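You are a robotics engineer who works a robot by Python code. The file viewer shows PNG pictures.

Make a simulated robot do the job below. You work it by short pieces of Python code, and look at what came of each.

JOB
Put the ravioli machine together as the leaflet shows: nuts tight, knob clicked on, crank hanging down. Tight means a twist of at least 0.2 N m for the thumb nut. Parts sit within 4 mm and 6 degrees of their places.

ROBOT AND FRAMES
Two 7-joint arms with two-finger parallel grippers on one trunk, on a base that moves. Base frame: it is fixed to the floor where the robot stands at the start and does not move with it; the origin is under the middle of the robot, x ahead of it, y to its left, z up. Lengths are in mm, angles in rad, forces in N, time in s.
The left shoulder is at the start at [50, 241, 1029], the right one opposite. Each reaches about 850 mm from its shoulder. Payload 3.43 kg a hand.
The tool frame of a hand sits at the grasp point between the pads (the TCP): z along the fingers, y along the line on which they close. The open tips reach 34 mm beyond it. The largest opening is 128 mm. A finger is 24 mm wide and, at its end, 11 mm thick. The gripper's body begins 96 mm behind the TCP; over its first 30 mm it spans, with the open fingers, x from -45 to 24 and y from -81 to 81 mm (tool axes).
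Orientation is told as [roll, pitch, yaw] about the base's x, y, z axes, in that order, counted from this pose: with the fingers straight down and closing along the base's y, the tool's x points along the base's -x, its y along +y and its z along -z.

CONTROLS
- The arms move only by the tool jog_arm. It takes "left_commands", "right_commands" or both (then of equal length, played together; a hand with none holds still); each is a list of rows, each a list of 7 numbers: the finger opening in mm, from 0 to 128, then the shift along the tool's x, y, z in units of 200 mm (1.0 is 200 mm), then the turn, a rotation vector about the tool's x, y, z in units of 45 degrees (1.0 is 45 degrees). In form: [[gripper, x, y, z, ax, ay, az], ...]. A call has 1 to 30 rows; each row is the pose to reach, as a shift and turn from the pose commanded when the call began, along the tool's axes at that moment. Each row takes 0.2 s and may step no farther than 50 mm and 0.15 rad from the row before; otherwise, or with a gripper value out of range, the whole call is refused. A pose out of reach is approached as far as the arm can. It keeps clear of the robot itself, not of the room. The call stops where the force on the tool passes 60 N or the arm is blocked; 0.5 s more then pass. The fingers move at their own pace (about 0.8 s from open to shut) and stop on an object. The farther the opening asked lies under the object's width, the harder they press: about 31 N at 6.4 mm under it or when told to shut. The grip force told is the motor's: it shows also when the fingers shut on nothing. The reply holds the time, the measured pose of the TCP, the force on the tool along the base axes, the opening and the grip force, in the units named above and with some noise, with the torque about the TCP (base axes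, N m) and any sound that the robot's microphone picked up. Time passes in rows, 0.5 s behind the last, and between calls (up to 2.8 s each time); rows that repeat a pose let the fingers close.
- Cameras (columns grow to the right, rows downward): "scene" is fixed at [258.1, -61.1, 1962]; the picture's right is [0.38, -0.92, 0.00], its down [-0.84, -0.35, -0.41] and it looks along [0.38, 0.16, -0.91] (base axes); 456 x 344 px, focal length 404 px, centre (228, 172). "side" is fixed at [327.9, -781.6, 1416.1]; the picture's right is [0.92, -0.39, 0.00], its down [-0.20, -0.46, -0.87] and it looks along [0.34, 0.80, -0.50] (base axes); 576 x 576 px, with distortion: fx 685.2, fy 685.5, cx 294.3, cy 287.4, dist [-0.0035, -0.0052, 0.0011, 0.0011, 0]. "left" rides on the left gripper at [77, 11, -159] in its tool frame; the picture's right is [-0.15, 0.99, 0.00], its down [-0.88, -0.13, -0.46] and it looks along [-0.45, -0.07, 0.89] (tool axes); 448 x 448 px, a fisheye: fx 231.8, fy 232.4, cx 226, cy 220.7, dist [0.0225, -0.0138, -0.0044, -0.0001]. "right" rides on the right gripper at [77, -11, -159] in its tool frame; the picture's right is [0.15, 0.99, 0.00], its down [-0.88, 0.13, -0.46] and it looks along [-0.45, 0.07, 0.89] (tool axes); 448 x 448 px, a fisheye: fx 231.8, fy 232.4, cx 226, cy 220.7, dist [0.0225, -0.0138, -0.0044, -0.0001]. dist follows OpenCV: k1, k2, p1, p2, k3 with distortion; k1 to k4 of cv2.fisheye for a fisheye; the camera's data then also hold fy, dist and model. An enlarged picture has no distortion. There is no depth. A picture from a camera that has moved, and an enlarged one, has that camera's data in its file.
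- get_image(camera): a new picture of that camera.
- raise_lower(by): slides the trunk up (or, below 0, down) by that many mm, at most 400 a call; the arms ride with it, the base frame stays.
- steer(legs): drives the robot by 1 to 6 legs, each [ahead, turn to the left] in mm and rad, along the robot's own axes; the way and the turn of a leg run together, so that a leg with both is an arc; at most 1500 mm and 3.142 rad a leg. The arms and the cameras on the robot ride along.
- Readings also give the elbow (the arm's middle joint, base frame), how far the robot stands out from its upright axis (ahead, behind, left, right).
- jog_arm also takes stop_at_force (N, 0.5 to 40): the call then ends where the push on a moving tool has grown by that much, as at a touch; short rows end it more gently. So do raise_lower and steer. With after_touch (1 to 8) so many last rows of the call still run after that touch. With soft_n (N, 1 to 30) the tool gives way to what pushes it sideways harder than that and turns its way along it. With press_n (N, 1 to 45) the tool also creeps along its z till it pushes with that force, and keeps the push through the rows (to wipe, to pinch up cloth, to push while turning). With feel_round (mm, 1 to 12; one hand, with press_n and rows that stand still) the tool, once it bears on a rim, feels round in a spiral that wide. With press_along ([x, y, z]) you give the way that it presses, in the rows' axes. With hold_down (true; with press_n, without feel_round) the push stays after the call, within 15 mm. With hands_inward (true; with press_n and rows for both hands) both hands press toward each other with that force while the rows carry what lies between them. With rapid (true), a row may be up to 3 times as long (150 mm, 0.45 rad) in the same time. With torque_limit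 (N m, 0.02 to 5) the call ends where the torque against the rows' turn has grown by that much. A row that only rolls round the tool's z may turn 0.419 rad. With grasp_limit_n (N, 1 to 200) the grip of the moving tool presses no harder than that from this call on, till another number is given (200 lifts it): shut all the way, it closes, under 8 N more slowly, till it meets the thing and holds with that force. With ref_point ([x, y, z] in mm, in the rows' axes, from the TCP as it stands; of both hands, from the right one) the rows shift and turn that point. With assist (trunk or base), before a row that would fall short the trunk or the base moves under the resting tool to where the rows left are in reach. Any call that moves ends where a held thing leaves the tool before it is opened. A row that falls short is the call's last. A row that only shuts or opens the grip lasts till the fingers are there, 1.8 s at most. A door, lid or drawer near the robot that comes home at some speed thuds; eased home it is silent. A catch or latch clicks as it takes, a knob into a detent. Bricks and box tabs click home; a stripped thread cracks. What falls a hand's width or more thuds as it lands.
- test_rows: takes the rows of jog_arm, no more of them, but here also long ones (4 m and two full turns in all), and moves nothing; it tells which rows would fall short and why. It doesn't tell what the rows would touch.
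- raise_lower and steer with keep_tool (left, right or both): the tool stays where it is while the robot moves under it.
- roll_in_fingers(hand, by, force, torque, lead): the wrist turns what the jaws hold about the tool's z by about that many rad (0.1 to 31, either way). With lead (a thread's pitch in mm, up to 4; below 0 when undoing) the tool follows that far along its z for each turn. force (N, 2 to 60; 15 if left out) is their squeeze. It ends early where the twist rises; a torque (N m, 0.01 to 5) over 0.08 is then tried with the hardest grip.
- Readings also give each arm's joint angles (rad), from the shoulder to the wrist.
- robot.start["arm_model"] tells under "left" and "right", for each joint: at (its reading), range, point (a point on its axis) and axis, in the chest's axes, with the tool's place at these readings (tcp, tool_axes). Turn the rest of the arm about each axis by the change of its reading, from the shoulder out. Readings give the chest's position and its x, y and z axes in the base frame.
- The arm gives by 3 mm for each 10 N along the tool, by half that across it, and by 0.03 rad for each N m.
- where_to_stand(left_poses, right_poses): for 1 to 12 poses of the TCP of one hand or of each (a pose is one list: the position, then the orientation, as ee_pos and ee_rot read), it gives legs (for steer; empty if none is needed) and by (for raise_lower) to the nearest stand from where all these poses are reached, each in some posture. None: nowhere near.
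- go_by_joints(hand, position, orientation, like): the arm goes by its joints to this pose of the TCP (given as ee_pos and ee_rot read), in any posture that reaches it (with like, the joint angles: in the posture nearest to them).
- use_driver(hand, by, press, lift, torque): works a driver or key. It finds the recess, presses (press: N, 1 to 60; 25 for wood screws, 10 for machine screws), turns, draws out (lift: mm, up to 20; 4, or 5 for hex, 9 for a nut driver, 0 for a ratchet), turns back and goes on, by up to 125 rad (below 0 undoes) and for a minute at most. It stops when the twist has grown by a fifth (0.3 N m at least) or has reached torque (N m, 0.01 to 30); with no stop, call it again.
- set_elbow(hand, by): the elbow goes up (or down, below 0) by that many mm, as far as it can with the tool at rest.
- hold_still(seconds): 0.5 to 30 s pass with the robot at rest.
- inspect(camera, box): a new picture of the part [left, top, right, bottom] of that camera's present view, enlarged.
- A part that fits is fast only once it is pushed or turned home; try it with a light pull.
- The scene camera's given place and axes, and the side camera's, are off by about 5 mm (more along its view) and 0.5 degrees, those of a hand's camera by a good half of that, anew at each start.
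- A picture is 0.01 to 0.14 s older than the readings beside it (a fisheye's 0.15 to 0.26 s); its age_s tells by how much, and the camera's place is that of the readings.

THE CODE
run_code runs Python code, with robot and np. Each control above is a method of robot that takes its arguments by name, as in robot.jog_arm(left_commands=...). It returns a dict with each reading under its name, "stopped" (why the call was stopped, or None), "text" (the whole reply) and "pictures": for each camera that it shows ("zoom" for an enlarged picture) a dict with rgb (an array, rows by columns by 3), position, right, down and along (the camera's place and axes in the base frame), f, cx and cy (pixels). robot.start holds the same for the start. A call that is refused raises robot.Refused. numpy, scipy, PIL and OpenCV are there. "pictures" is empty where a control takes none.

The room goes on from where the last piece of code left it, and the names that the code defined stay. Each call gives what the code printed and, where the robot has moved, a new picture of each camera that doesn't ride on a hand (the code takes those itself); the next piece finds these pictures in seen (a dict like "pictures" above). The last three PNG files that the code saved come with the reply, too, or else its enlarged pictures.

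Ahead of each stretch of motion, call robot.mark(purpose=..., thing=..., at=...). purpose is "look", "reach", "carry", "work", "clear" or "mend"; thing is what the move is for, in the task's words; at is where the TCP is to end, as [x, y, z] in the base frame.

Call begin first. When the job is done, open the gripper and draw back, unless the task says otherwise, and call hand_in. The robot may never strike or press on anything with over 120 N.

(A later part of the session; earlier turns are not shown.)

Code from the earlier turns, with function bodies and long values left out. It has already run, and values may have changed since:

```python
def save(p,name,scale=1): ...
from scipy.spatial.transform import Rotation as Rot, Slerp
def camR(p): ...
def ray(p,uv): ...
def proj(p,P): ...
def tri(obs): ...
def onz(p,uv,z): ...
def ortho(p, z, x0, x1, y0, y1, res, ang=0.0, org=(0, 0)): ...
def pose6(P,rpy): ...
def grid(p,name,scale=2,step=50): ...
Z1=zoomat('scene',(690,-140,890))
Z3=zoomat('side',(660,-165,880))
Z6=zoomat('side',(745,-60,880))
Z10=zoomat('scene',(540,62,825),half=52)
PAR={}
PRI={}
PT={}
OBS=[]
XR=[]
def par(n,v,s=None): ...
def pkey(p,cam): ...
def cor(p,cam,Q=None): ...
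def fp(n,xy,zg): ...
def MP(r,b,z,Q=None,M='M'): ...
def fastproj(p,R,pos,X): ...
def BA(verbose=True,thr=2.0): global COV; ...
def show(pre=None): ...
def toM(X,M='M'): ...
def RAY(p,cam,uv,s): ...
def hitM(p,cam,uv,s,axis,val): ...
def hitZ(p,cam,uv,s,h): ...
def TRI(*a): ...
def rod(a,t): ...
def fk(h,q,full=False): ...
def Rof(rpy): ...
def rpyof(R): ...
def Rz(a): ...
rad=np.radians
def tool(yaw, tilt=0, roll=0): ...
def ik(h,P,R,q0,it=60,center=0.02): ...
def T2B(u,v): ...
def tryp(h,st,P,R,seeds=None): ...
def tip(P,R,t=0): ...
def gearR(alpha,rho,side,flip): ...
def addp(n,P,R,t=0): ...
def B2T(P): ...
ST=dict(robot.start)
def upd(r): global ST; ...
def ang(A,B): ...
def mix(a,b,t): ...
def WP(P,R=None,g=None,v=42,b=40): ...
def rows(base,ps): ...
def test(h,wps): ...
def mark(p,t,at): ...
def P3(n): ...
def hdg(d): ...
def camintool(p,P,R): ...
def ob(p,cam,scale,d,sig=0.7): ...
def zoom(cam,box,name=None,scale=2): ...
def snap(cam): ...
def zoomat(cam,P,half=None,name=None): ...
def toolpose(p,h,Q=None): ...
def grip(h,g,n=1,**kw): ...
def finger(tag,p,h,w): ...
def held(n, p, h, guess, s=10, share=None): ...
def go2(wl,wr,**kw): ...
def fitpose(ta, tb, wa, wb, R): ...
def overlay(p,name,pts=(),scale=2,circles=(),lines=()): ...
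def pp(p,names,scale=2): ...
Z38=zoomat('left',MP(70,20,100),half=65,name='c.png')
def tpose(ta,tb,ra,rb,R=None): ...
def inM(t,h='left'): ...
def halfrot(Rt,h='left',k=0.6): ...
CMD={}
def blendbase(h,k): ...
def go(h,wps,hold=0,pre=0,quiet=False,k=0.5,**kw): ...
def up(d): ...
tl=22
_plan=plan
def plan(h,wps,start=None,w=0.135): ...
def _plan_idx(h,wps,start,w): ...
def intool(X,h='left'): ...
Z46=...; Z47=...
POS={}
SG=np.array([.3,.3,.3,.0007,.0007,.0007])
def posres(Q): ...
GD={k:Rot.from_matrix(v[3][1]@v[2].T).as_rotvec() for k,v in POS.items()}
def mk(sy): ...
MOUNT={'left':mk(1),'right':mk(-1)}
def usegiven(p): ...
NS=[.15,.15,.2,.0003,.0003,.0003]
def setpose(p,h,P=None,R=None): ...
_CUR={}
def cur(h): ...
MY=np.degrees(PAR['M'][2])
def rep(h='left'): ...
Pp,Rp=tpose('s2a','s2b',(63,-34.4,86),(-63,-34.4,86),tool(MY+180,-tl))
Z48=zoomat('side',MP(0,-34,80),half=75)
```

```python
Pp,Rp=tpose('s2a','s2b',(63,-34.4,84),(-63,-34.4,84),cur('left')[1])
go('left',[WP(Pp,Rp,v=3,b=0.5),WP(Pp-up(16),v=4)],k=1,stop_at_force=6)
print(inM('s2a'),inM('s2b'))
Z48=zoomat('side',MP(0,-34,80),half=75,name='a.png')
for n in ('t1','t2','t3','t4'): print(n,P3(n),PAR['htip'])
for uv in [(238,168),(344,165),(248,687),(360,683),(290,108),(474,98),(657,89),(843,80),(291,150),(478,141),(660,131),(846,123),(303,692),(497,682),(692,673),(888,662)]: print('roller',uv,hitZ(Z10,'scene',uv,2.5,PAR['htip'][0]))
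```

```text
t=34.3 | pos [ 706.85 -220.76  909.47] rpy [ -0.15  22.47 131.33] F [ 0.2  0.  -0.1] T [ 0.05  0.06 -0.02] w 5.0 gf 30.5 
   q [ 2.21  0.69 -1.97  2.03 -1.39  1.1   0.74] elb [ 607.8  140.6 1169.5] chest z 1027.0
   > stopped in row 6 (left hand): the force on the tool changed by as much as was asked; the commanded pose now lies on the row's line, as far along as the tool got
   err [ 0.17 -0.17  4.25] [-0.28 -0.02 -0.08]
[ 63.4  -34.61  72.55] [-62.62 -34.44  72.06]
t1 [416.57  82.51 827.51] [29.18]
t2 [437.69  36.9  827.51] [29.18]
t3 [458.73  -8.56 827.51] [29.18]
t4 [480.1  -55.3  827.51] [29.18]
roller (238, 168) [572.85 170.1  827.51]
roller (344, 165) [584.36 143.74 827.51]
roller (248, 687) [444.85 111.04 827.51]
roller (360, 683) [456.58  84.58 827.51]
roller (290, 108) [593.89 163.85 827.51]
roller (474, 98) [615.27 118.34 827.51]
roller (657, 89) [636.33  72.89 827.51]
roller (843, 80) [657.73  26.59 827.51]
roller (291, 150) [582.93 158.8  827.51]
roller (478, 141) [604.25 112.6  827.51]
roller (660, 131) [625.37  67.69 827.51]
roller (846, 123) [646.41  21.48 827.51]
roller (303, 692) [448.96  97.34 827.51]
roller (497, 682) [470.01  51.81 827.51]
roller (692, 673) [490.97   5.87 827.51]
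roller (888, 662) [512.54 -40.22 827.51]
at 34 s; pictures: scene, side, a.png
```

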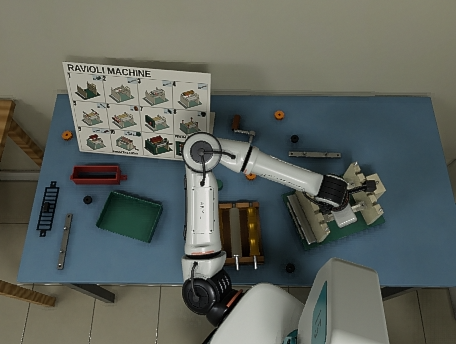

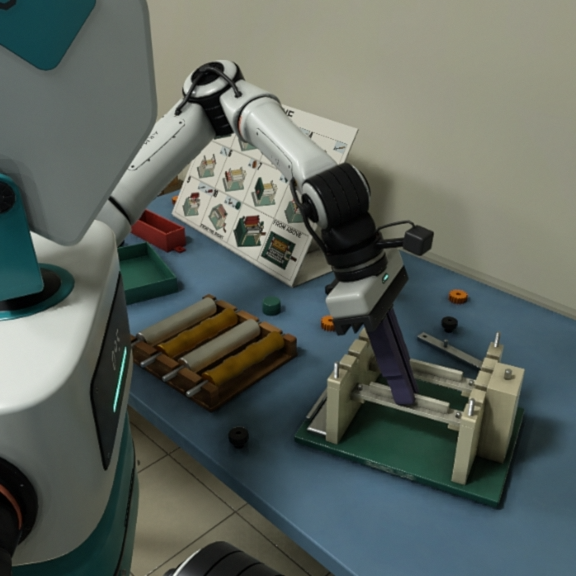

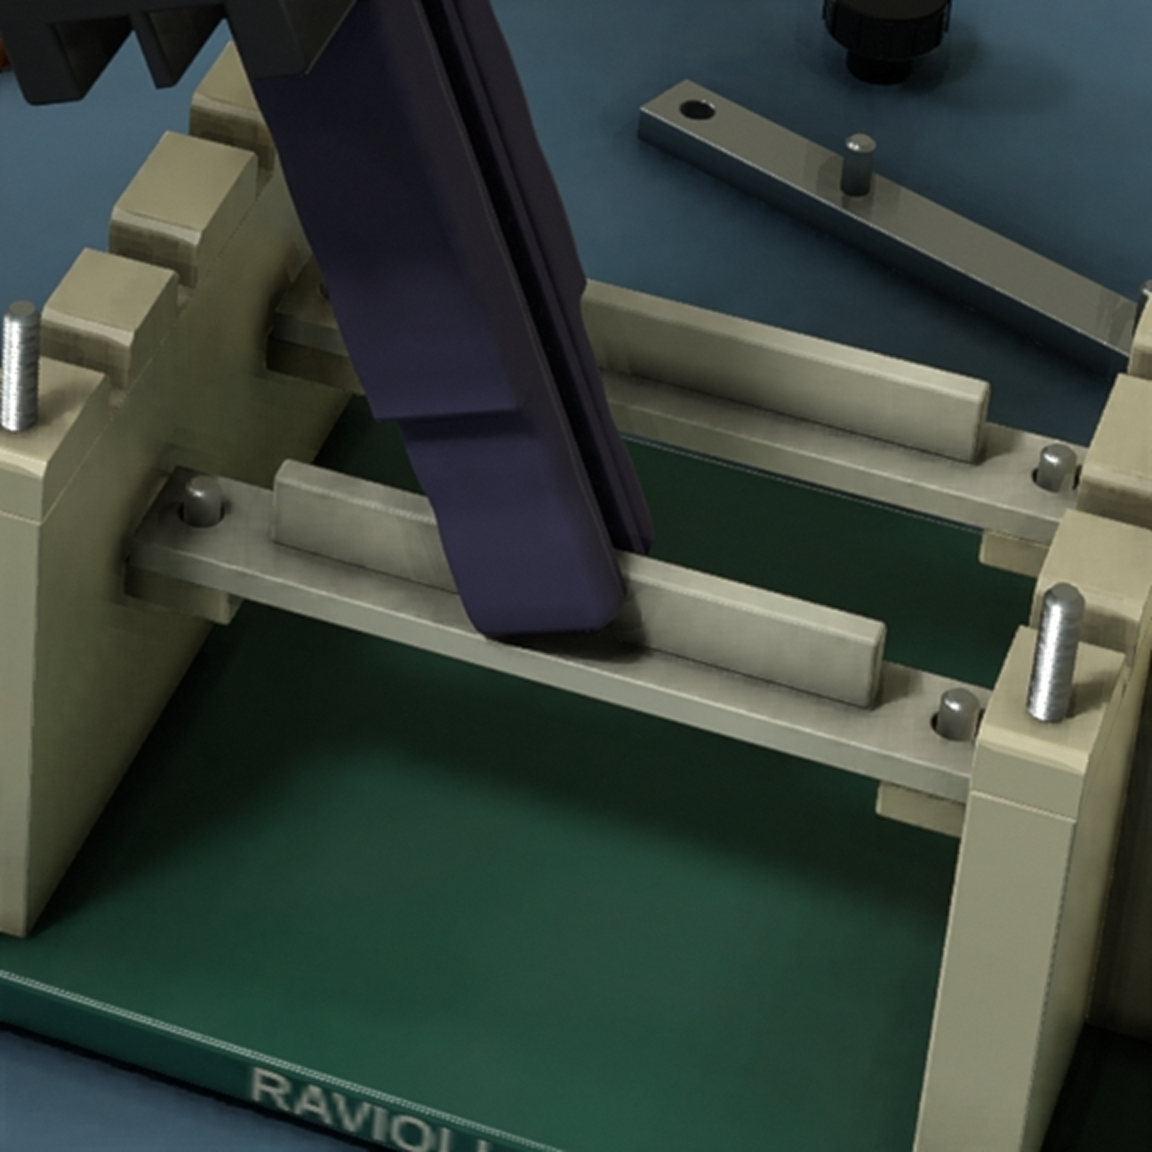

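```python
w1=toM(TRI((Z1,'scene',(461,200),2.5),(Z6,'side',(588,628),2))[0]); print(w1); zw=w1[2]
for uv in [(219,427),(270,421),(411,393),(468,385),(661,347),(710,339),(235,531),(275,527),(425,505),(478,497),(664,460),(712,453)]: print(uv,hitM(Z38,'left',uv,2,2,zw-3))
print(hitM(Z3,'side',(668,514),2,0,-73),hitM(Z3,'side',(773,353),2,0,-73))
RH=24.65; RD=np.array([np.cos(rad(RH)),np.sin(rad(RH)),0])
def rollC(i): return P3('t%d'%i)+108*RD
def gpose(C,R,t): return C-R[:,2]*(34-t),R
R=tool(RH+180,18); G,_=gpose(rollC(1),R,7)
P0,Rc=cur('left')
wpsA=[WP(P0+up(95)-Rc[:,2]*10,v=35),WP(G+up(150)+RD*40,R,42,b=70),WP(G-R[:,2]*45,v=30)]
Rp=tool(MY+180,18); Gp,_=gpose(MP(0,-18.8,103.5),Rp,7)
test('left',wpsA+[WP(G)]); test('left',wpsA+[WP(G,b=0),WP(G+up(140)+RD*30),WP(Gp+up(70),Rp),WP(Gp)])
```

```text
[-88.78  44.74 110.83]
(219, 427) [ 88.71  53.7  107.83]
(270, 421) [ 88.27  45.67 107.83]
(411, 393) [ 88.57  23.42 107.83]
(468, 385) [ 88.26  14.6  107.83]
(661, 347) [ 88.62 -15.02 107.83]
(710, 339) [ 88.5  -22.41 107.83]
(235, 531) [ 74.05  54.44 107.83]
(275, 527) [ 73.61  47.94 107.83]
(425, 505) [ 73.    23.57 107.83]
(478, 497) [ 72.81  15.04 107.83]
(664, 460) [ 73.41 -14.59 107.83]
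(712, 453) [ 73.21 -22.1  107.83]
[-73.   -45.56 100.85] [-73.   -14.68 101.22]
18 rows: left hand would fall short: row 12, 13, 14, 15, 16, 17, 18 (row 12: joint 1, 6 at its end (1 is at the shoulder); short by 24.0 mm and 0.087 rad; another posture of the arm reaches the last pose; with assist the robot looks for a place from which the rows are in reach)
33 rows: left hand would fall short: row 11, 12, 13, 14, 15, 16, 17, 18, 19, 20 (row 11: joint 1, 6 at its end (1 is at the shoulder); short by 15.0 mm and 0.052 rad; another posture of the arm reaches the last pose; with assist the robot looks for a place from which the rows are in reach)
at 34 s; pictures: scene, side
```

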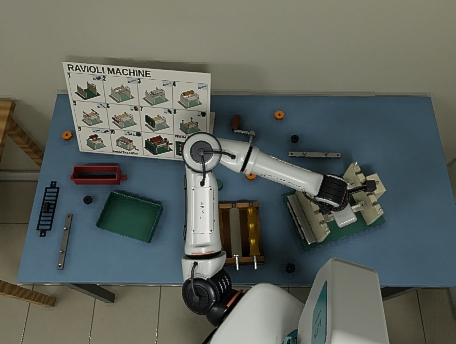

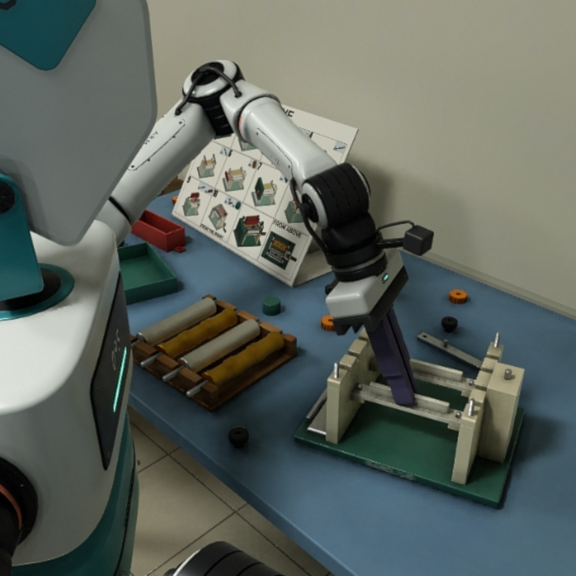

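```python
def vtest(h,wps,dz=0,start=None,label='',verbose=True):
    # emulate a trunk higher by dz; few long rows
    P0,R0_=cur(h); seq=([(P0-up(dz),R0_,40)] if dz else []); R=R0_
    for q in wps:
        R=R if q['R'] is None else q['R']; seq.append((q['P']-up(dz),R,40))
    try: t=robot.test_rows(**{h+'_commands':rows((P0,R0_),seq)})['text']
    except robot.Refused as e: t='REFUSED '+str(e)
    if verbose: print(label,'dz',dz,':',t[:230])
    return t
def rollerpath(i,ax,r1,r2,b,t=4):
    R=tool(RH+180,ax,r1); G,_=gpose(rollC(i),R,t); Rp=tool(MY+180,ax,r2); Gp,_=gpose(MP(0,b,104),Rp,t)
    return [WP(MP(0,0,200),tool(MY+180,ax)),WP(G+up(110)+RD*40-R[:,2]*20,R),WP(G-R[:,2]*45),WP(G),WP(G+up(60)),WP(G+up(140)+RD*40),WP(Gp+up(60),Rp),WP(Gp),WP(Gp-Rp[:,2]*50)]
for dz in (120,190):
    for a in [(1,18,0,0,-18.8),(1,10,-25,0,-18.8),(3,10,15,48,-49.8),(3,16,0,48,-49.8),(2,10,-35,-36,18.8),(2,0,-42,-36,18.8),(2,0,30,-36,18.8),(4,0,30,-46,49.8),(4,0,0,-46,49.8)]:
        vtest('left',rollerpath(*a),dz,label=str(a))
```

```text
(1, 18, 0, 0, -18.8) dz 120 : every row is in reach
(1, 10, -25, 0, -18.8) dz 120 : every row is in reach
(3, 10, 15, 48, -49.8) dz 120 : every row is in reach
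(3, 16, 0, 48, -49.8) dz 120 : left hand would fall short: row 10 (row 10: the arm would meet the robot's body; short by 25.0 mm and 0.0 rad; no clear posture reaches the last pose from here; it does with the tool turned by [-0.122, -0.122, -0.192] rad about th
(2, 10, -35, -36, 18.8) dz 120 : every row is in reach
(2, 0, -42, -36, 18.8) dz 120 : every row is in reach
(2, 0, 30, -36, 18.8) dz 120 : every row is in reach
(4, 0, 30, -46, 49.8) dz 120 : every row is in reach
(4, 0, 0, -46, 49.8) dz 120 : every row is in reach
(1, 18, 0, 0, -18.8) dz 190 : every row is in reach
(1, 10, -25, 0, -18.8) dz 190 : every row is in reach
(3, 10, 15, 48, -49.8) dz 190 : every row is in reach
(3, 16, 0, 48, -49.8) dz 190 : left hand would fall short: row 10 (row 10: the arm would meet the robot's body; short by 28.0 mm and 0.0 rad; no clear posture reaches the last pose from here; it does with the tool turned by [-0.122, -0.122, -0.192] rad about th
(2, 10, -35, -36, 18.8) dz 190 : every row is in reach
(2, 0, -42, -36, 18.8) dz 190 : every row is in reach
(2, 0, 30, -36, 18.8) dz 190 : every row is in reach
(4, 0, 30, -46, 49.8) dz 190 : every row is in reach
(4, 0, 0, -46, 49.8) dz 190 : every row is in reach
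at 34 s; pictures: scene, side
```

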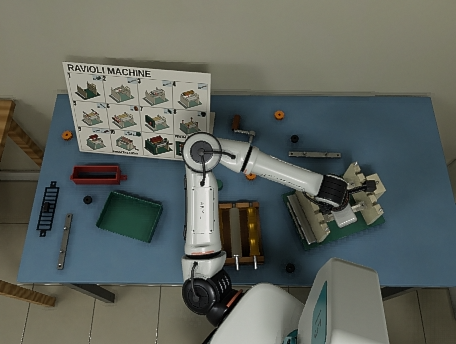

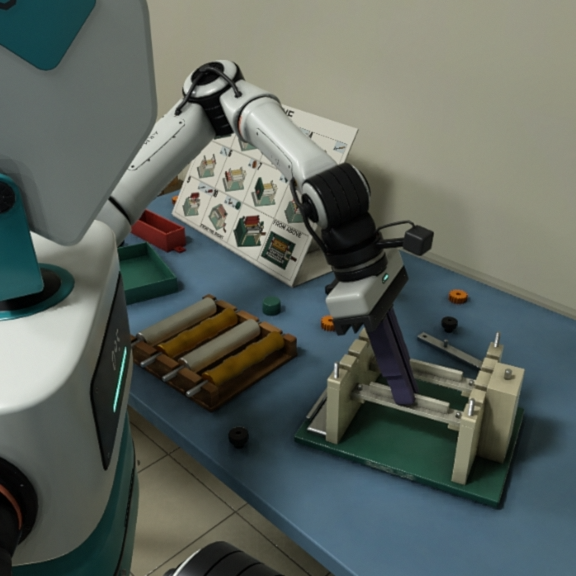

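```python
for a in [(1,18,0,0,-49.8),(3,10,15,-48,-18.8),(3,12,5,-49,-18.8),(2,0,-42,-30,18.8),(2,10,-30,-30,18.8)]:
    vtest('left',rollerpath(*a),120,label=str(a))
P0,Rc=cur('left')
mark('clear','second scraper',P0+up(120))
grip('left',20)
r=upd(robot.raise_lower(by=120)); CMD.clear(); rep()
R=tool(RH+180,18); G,_=gpose(rollC(1),R,7)
wps=[WP(G+up(120)+RD*40-R[:,2]*20,R,40,b=70),WP(G-R[:,2]*45,v=30)]
r=test('left',wps+[WP(G)])
if 'short' not in r['text']:
    mark('reach','first steel roller',G)
    go('left',wps)
    Z50=zoomat('left',rollC(1)+RD*15,half=90,name='a.png')
    overlay(Z50,'a.png',circles=[(rollC(1)+RD*s,RD,r_) for s,r_ in ((70.5,14.4),(-70.5,14.4),(86,3.8))])
```

```text
(1, 18, 0, 0, -49.8) dz 120 : every row is in reach
(3, 10, 15, -48, -18.8) dz 120 : every row is in reach
(3, 12, 5, -49, -18.8) dz 120 : every row is in reach
(2, 0, -42, -30, 18.8) dz 120 : every row is in reach
(2, 10, -30, -30, 18.8) dz 120 : every row is in reach
t=35.0 | pos [ 706.91 -220.75  909.47] rpy [ -0.15  22.46 131.34] F [-0.2  0.  -0.4] T [-0.01  0.   -0.02] w 19.8 gf 0.1 
   q [ 2.21  0.69 -1.97  2.03 -1.39  1.1   0.74] elb [ 607.8  140.6 1169.5] chest z 1027.1
t=37.0 | pos [ 707.33 -220.1  1028.17] rpy [ -0.17  22.5  131.34] F [ 0.5  1.1 -0.4] T [0.03 0.02 0.  ] w 19.8 gf 0.1 
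   q [ 2.21  0.69 -1.97  2.02 -1.39  1.1   0.74] elb [ 611.6  142.7 1288.5] chest z 1144.6
16 rows: every row is in reach
t=40.4 | pos [532.37 135.23 896.54] rpy [  -0.09  -17.98 -155.43] F [ 0.3  0.  -0.3] T [-0.02  0.   -0.02] w 39.7 gf 0.2 
   q [ 1.78  1.96 -1.82  2.32 -1.38  1.72  1.13] elb [ 354.2  337.  1121.7] chest z 1144.7
   err [-2.58 -1.6   0.56] [ 0.09  0.01 -0.1 ]
at 40 s; pictures: scene, side, a.png
```

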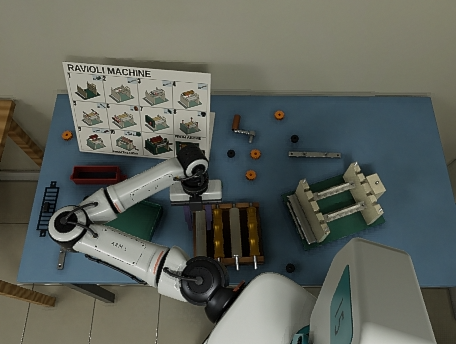

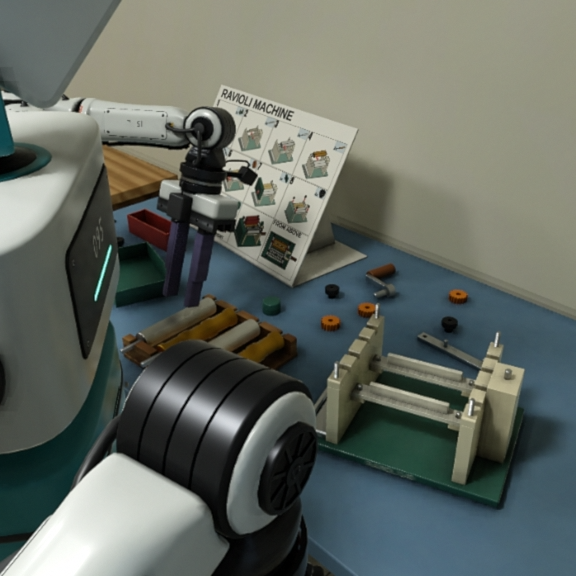

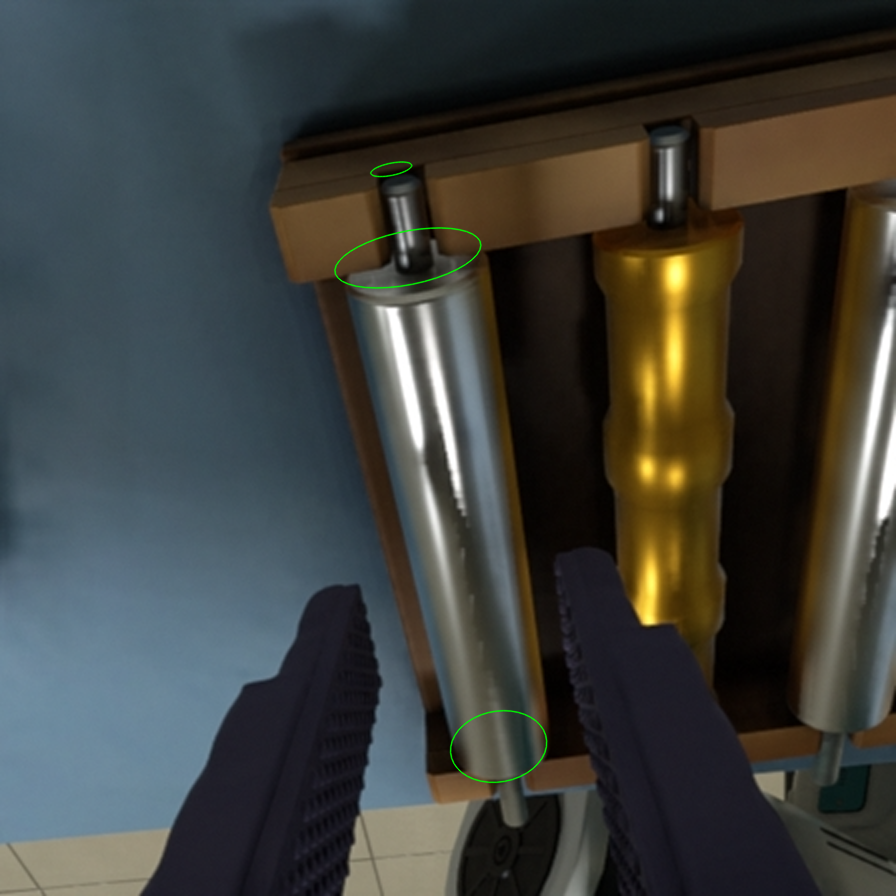

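```python
print(cur('left')[0]); _CUR.clear(); print(cur('left')[0],ST['left_ee_pos'],ST['chest position'],ST['chest axes'])
Z50=zoomat('left',rollC(1)+RD*15,half=90); print(Z50['age_s'])
overlay(Z50,'a.png',pts=['t1','t3'],circles=[(rollC(1)+RD*s,RD,r_) for s,r_ in ((70.5,14.4),(-70.5,14.4),(86,3.8))])
Z51=zoomat('side',rollC(1),half=55)
overlay(Z51,'b.png',pts=['t1'],circles=[(rollC(1)+RD*s,RD,r_) for s,r_ in ((70.5,14.4),(-70.5,14.4),(86,3.8))])
```

```text
[532.37 135.23 896.54]
[532.37 135.23 896.54] [534.8, 135.2, 896.3] [237.0, -186.0, 1144.7] [[0.9538, -0.3003, 0.0001], [0.3003, 0.9538, 0.0], [-0.0001, 0.0, 1.0]]
0.183
at 40 s; pictures: a.png, b.png
```

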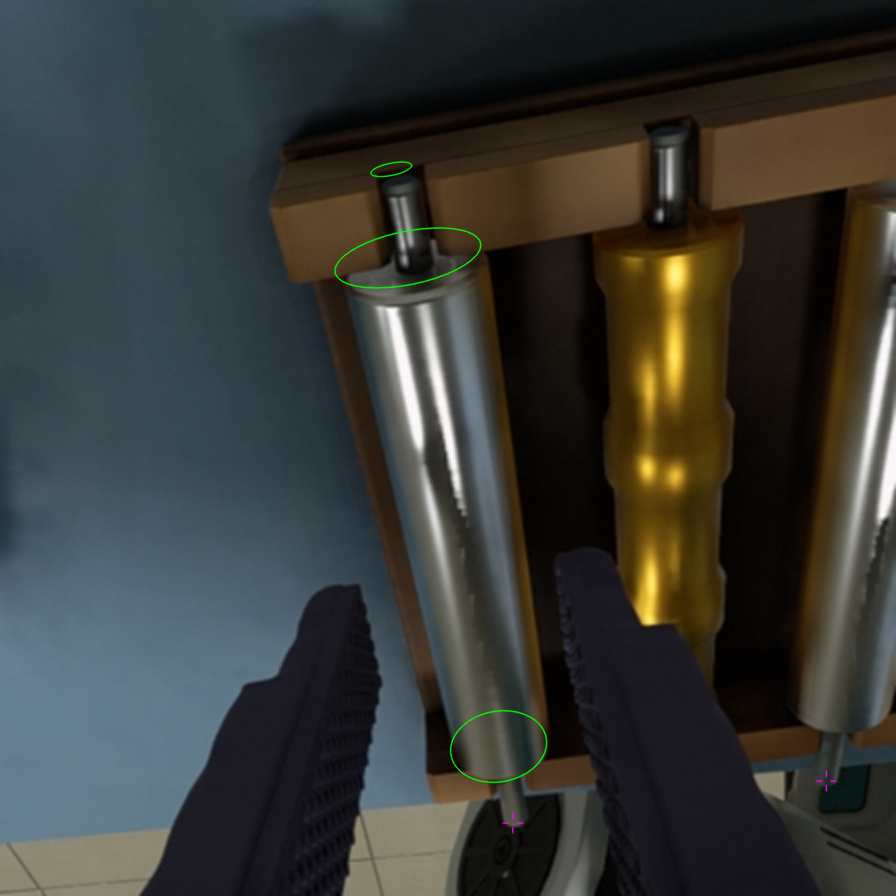

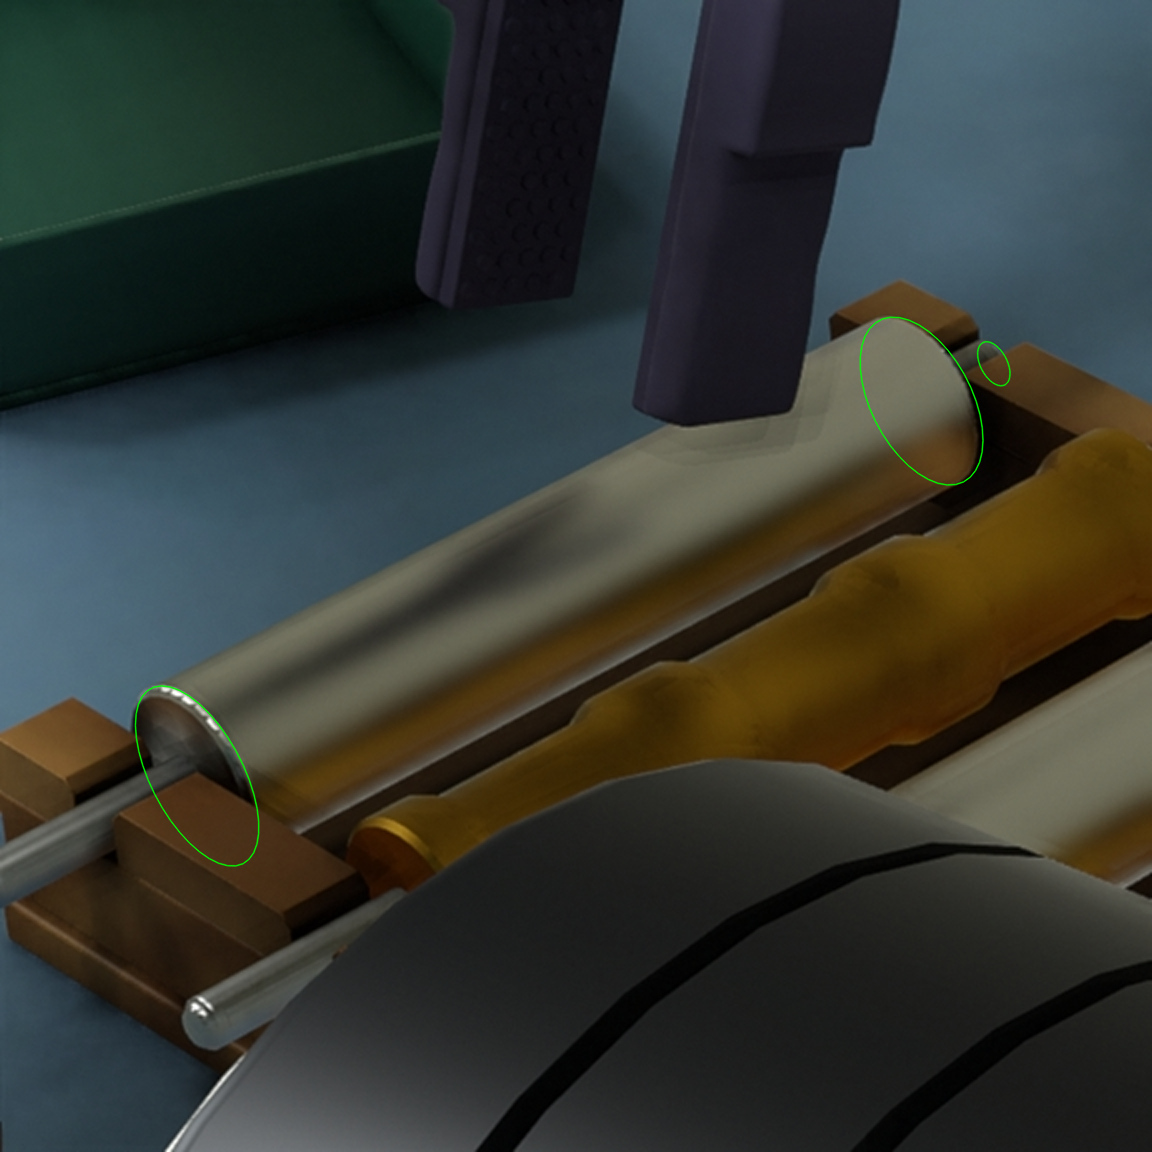

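```python
def fpts(h='left',w=None):
    P,R=cur(h); w=(w or ST[h+'_width'])/2+1.0
    return [P+R@np.array([sx*11.2,sy*w,34.2]) for sx in (1,-1) for sy in (1,-1)]
overlay(Z51,'b.png',pts=fpts()); print([(proj(cor(Z51,'side'),X)*2).round() for X in fpts()])
```

```text
[array([747., 394.]), array([568., 299.]), array([633., 410.]), array([453., 313.])]
at 40 s; pictures: b.png
```

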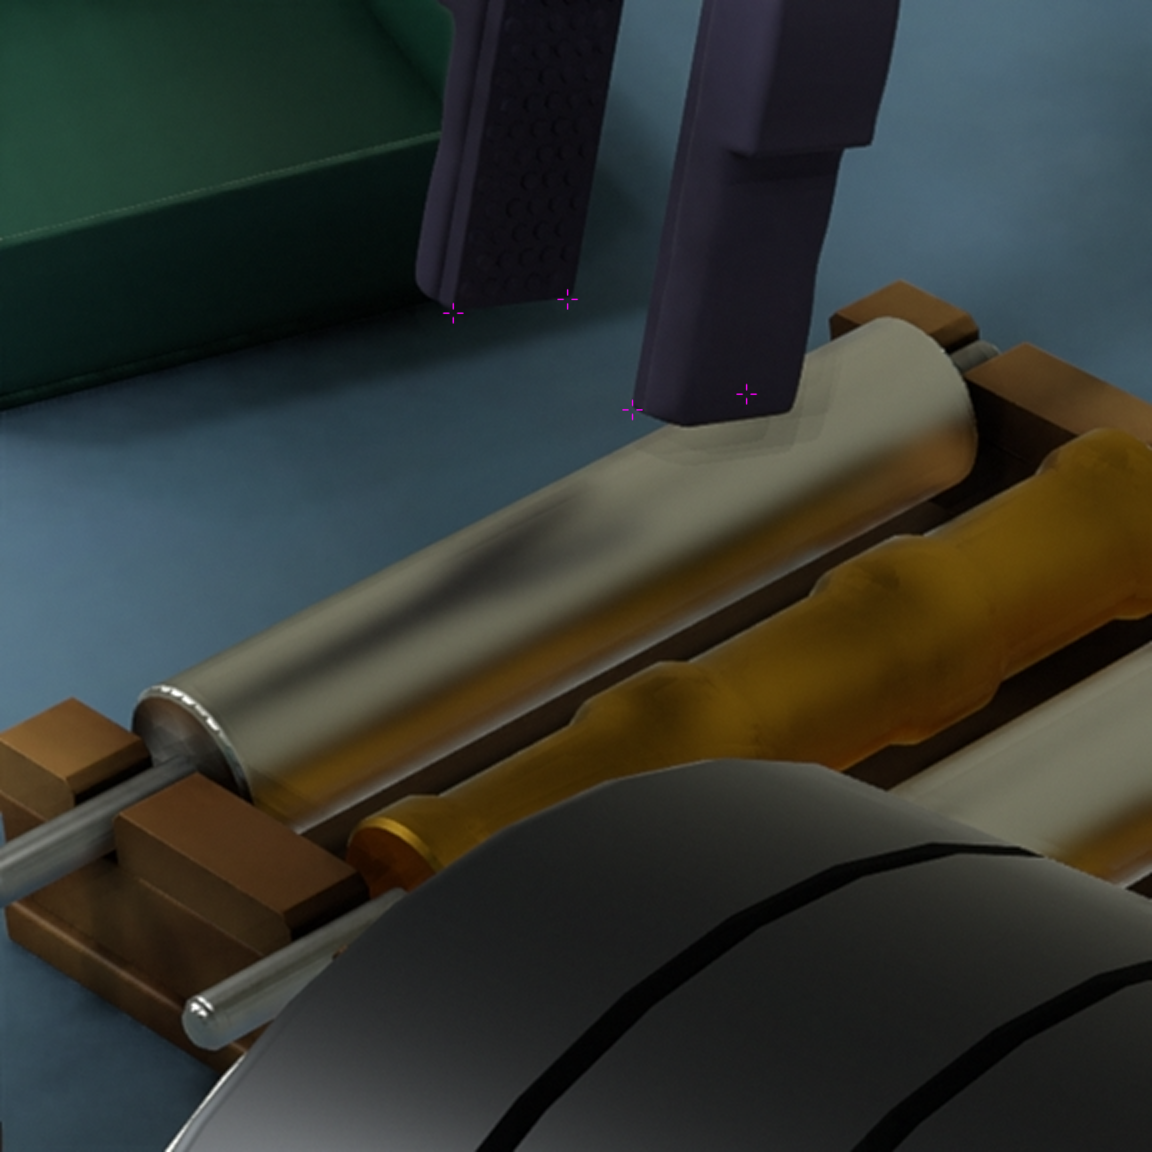

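```python
def rollC(i): return P3('t%d'%i)+107.3*RD
R=tool(RH+180,18); G,_=gpose(rollC(1),R,7)
go('left',[WP(G,R,v=16)],k=0.8)
grip('left',0)
def rollcirc(C,D): return [(C+D*s,D,r_) for s,r_ in ((70.3,14.3),(-70.3,14.3),(85,3.8),(-107.3,3.8))]
Z52=zoomat('left',rollC(1)+RD*55,half=60); overlay(Z52,'a.png',circles=rollcirc(rollC(1),RD))
Z53=zoomat('side',rollC(1),half=55); overlay(Z53,'b.png',circles=rollcirc(rollC(1),RD))
print(intool(rollC(1)),cur('left')[1].T@RD)
```

```text
t=41.6 | pos [522.51 131.15 853.16] rpy [  -0.14  -17.98 -155.27] F [ 0.4 -1.1  0.3] T [0. 0. 0.] w 39.7 gf 0.0 
   q [ 1.7   1.96 -1.94  2.34 -1.5   1.56  1.11] elb [ 355.5  338.2 1125.1] chest z 1144.7
   err [ 0.83  0.41 -0.02] [0.13 0.04 0.04]
t=42.3 | pos [522.69 130.74 853.23] rpy [  -0.11  -17.97 -155.25] F [ 0.  -1.1  1.2] T [-0.05 -0.01 -0.01] w 28.2 gf 31.2 
   q [ 1.7   1.96 -1.94  2.34 -1.5   1.56  1.12] elb [ 355.5  338.2 1125.1] chest z 1144.7
[-0.88 -0.38 27.32] [ 0.95  0.   -0.31]
at 42 s; pictures: scene, side, a.png, b.png
```

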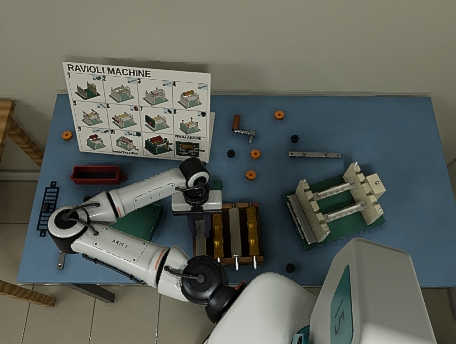

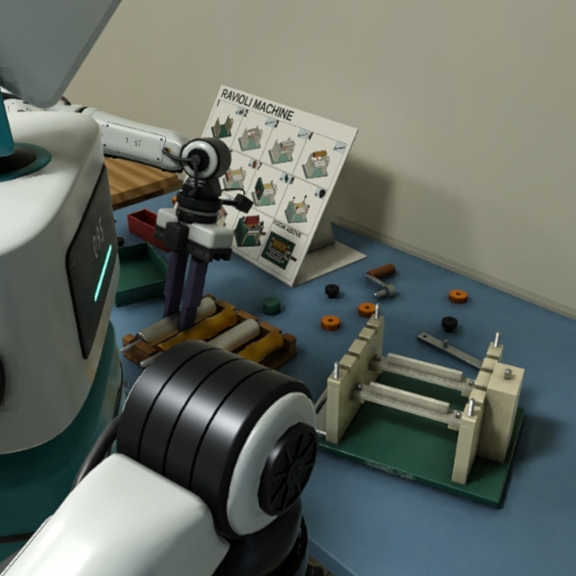

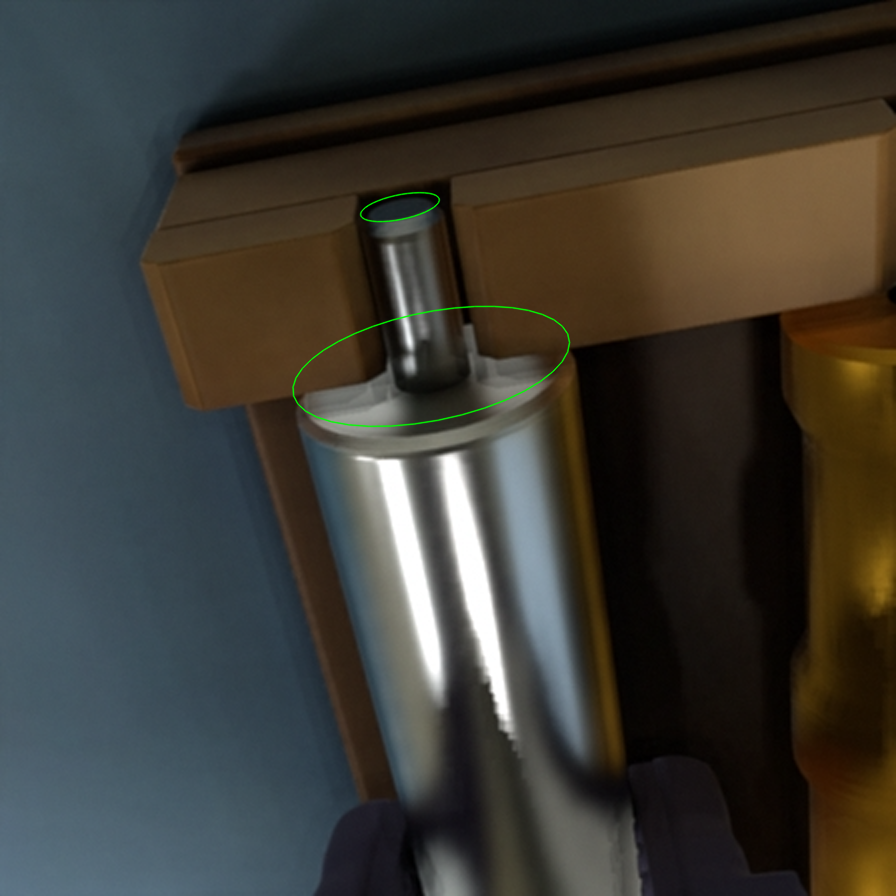

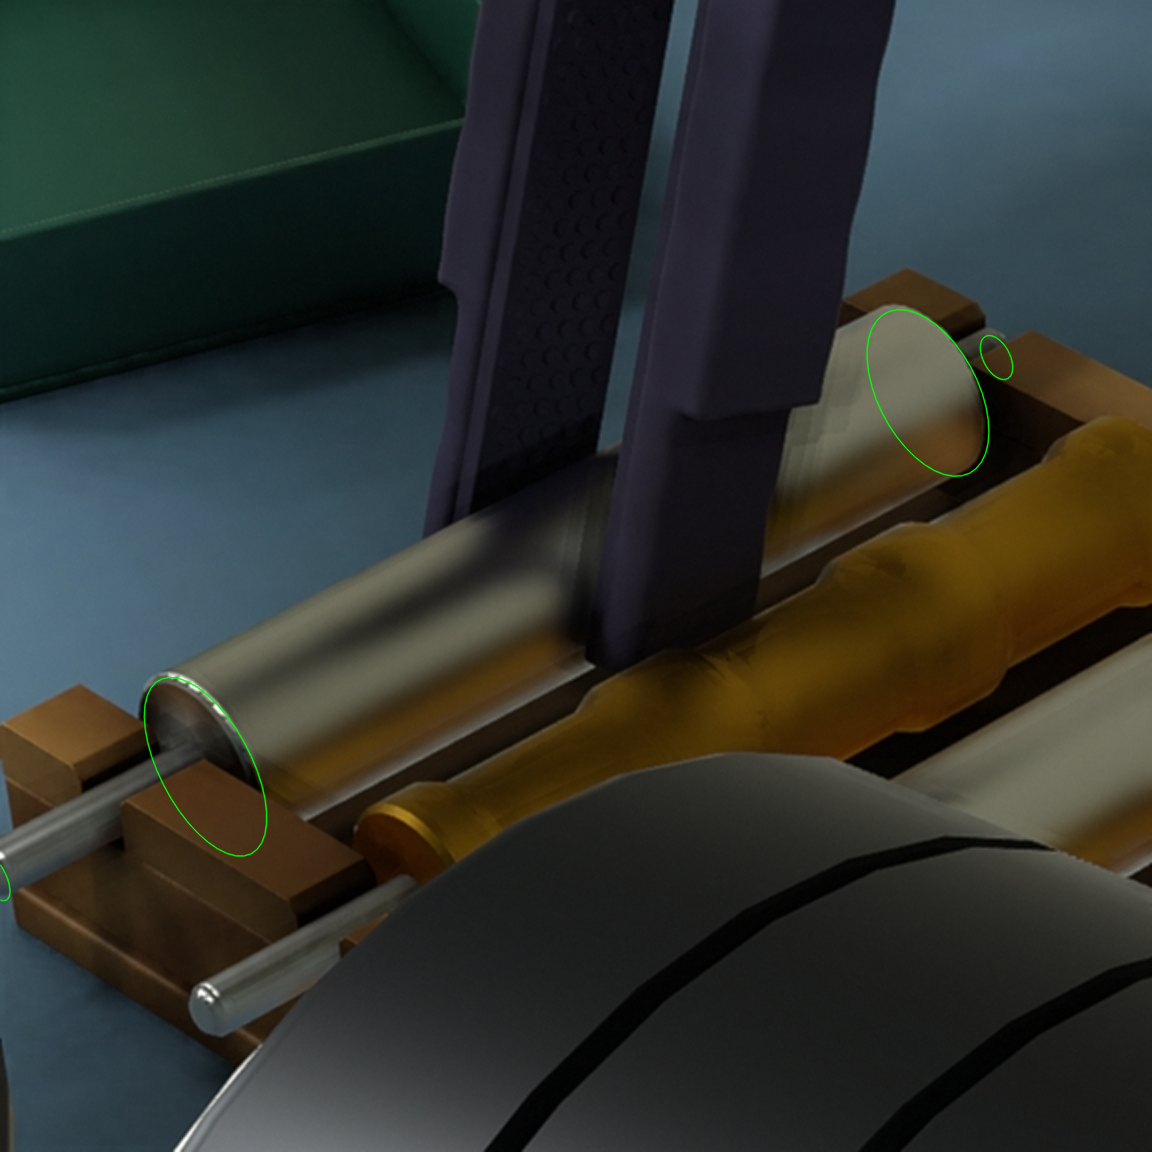

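```python
_plan0=_plan
def rollC(i): return P3('t%d'%i)+107.0*RD+up(0.6)
def takeroller(i):
    global TC,TD
    TC=intool(rollC(i)); TC[1]=0; TD=cur('left')[1].T@RD; TD[1]=0; TD/=np.linalg.norm(TD)
def rpose(b,z,ax,ro,r=0): return fitpose(TC+TD*80,TC-TD*80,MP(80+r,b,z),MP(-80+r,b,z),tool(MY+180,ax,ro))
def rstate():
    print('short end',inM(TC+TD*81),'long end',inM(TC-TD*81))
def rview(b,z):
    P,R=cur('left'); cs=rollcirc(P+R@TC,R@TD)
    A=zoomat('left',MP(70,b,z),half=60); overlay(A,'a.png',pts=['studFR','studBR','peg'],circles=cs)
    B=zoomat('side',MP(-10,b,z-8),half=90); overlay(B,'b.png',circles=cs); return A,B
takeroller(1)
Pp,Rp=rpose(-49.9,122,18,0); P0,Rc=cur('left')
mark('carry','first steel roller',Pp-up(18))
wps=[WP(P0+up(50),v=25,b=25),WP(P0+up(150)+RD*50,b=70),WP(Pp+up(55),Rp,b=30),WP(Pp,v=16)]
r=test('left',wps)
if 'short' not in r['text']:
    go('left',wps,hold=1); rstate(); A,B=rview(-49.9,122)
```

```text
18 rows: every row is in reach
t=46.3 | pos [ 713.2  -247.18  947.38] rpy [ -0.17 -17.94 131.75] F [-0.6 -0.7 -1.3] T [0.01 0.   0.02] w 28.2 gf 31.2 
   q [ 1.74  0.21 -1.76  1.22 -1.23  1.77  0.46] elb [ 660.6  -20.8 1189.9] chest z 1146.5
   err [2.76 0.8  1.93] [ 0.09 -0.14  0.33]
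short end [ 82.23 -46.82 123.97] long end [-79.76 -47.75 123.89]
at 46 s; pictures: scene, side, a.png, b.png
```

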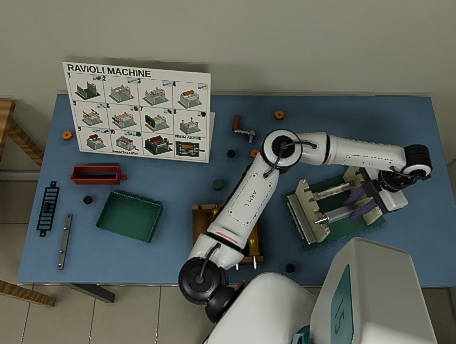

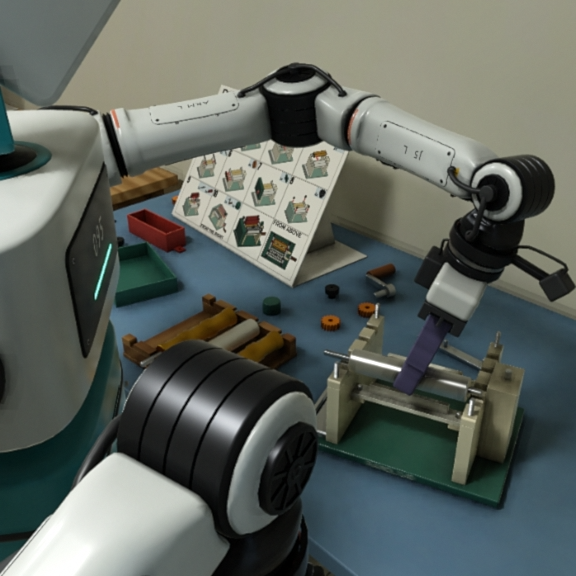

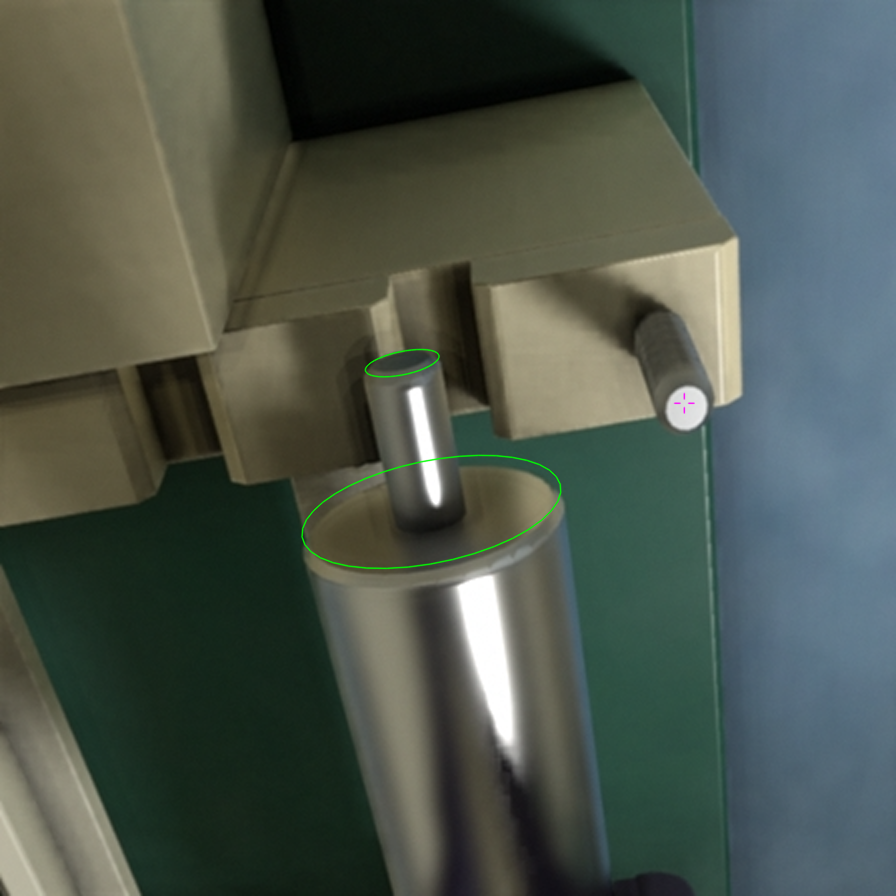

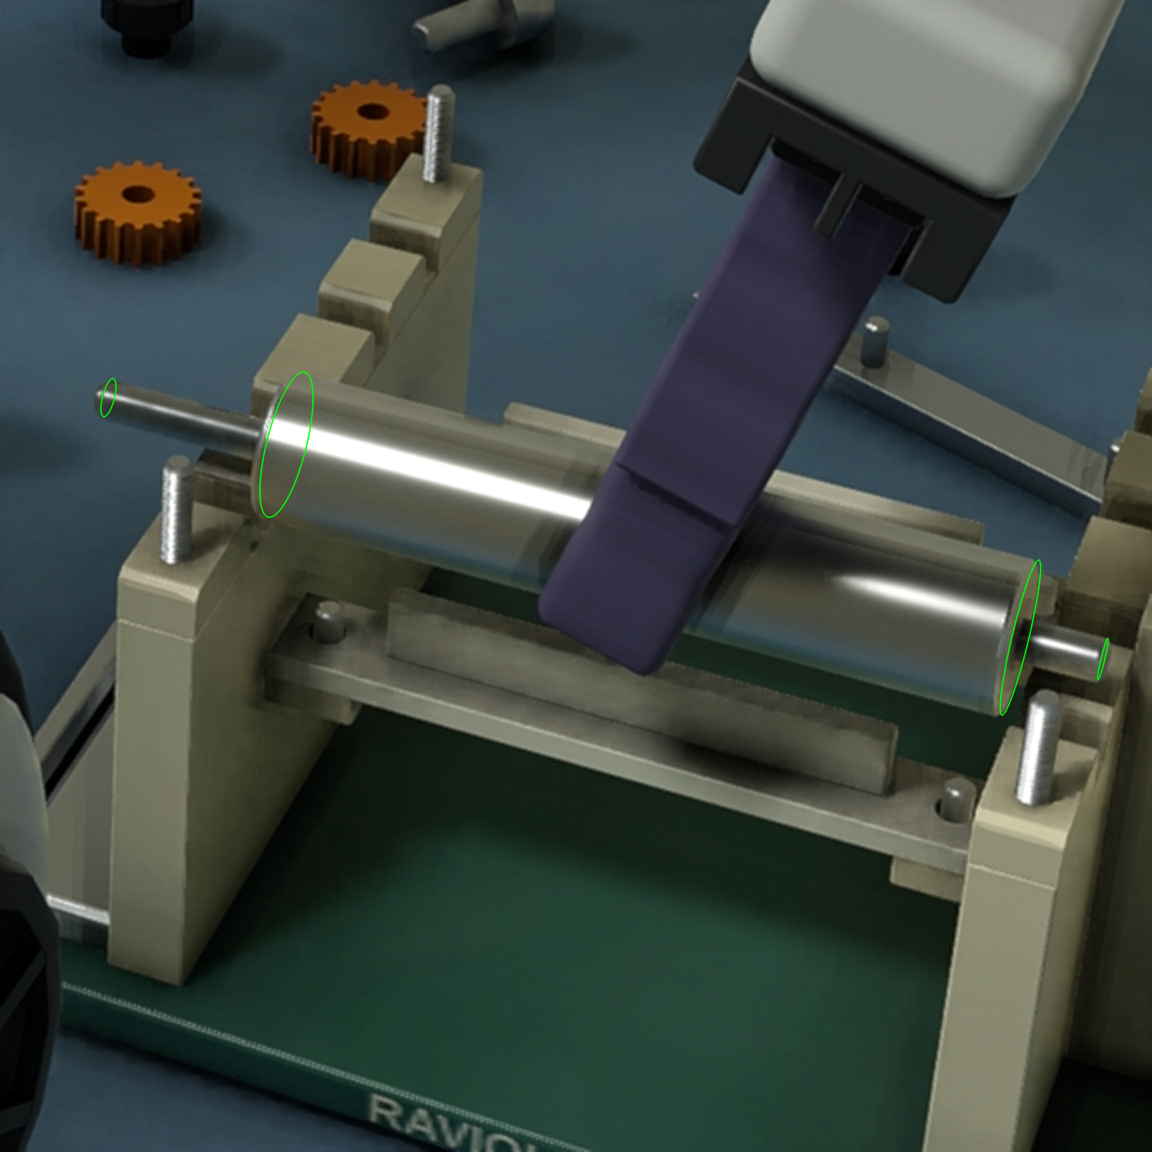

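```python
TC=TC-TD*0.7
Pp,Rp=rpose(-49.9,118,18,0)
go('left',[WP(Pp,halfrot(Rp,k=.8),v=4,b=1),WP(Pp-up(17),v=4)],k=1,stop_at_force=5)
rstate(); A,B=rview(-49.9,106)
```

```text
t=48.3 | pos [ 711.4  -247.16  928.02] rpy [ -0.07 -17.83 131.21] F [-0.5 -1.  -2.2] T [-0.01  0.    0.05] w 28.2 gf 31.3 
   q [ 1.71  0.21 -1.77  1.24 -1.25  1.74  0.46] elb [ 664.2  -20.4 1183.3] chest z 1146.4
   > stopped in row 7 (left hand): the force on the tool changed by as much as was asked; the commanded pose now lies on the row's line, as far along as the tool got
   err [0.5  1.35 3.57] [-0.08 -0.12 -0.25]
short end [ 80.38 -48.83 104.75] long end [-81.62 -48.32 104.35]
at 48 s; pictures: scene, side, a.png, b.png
```

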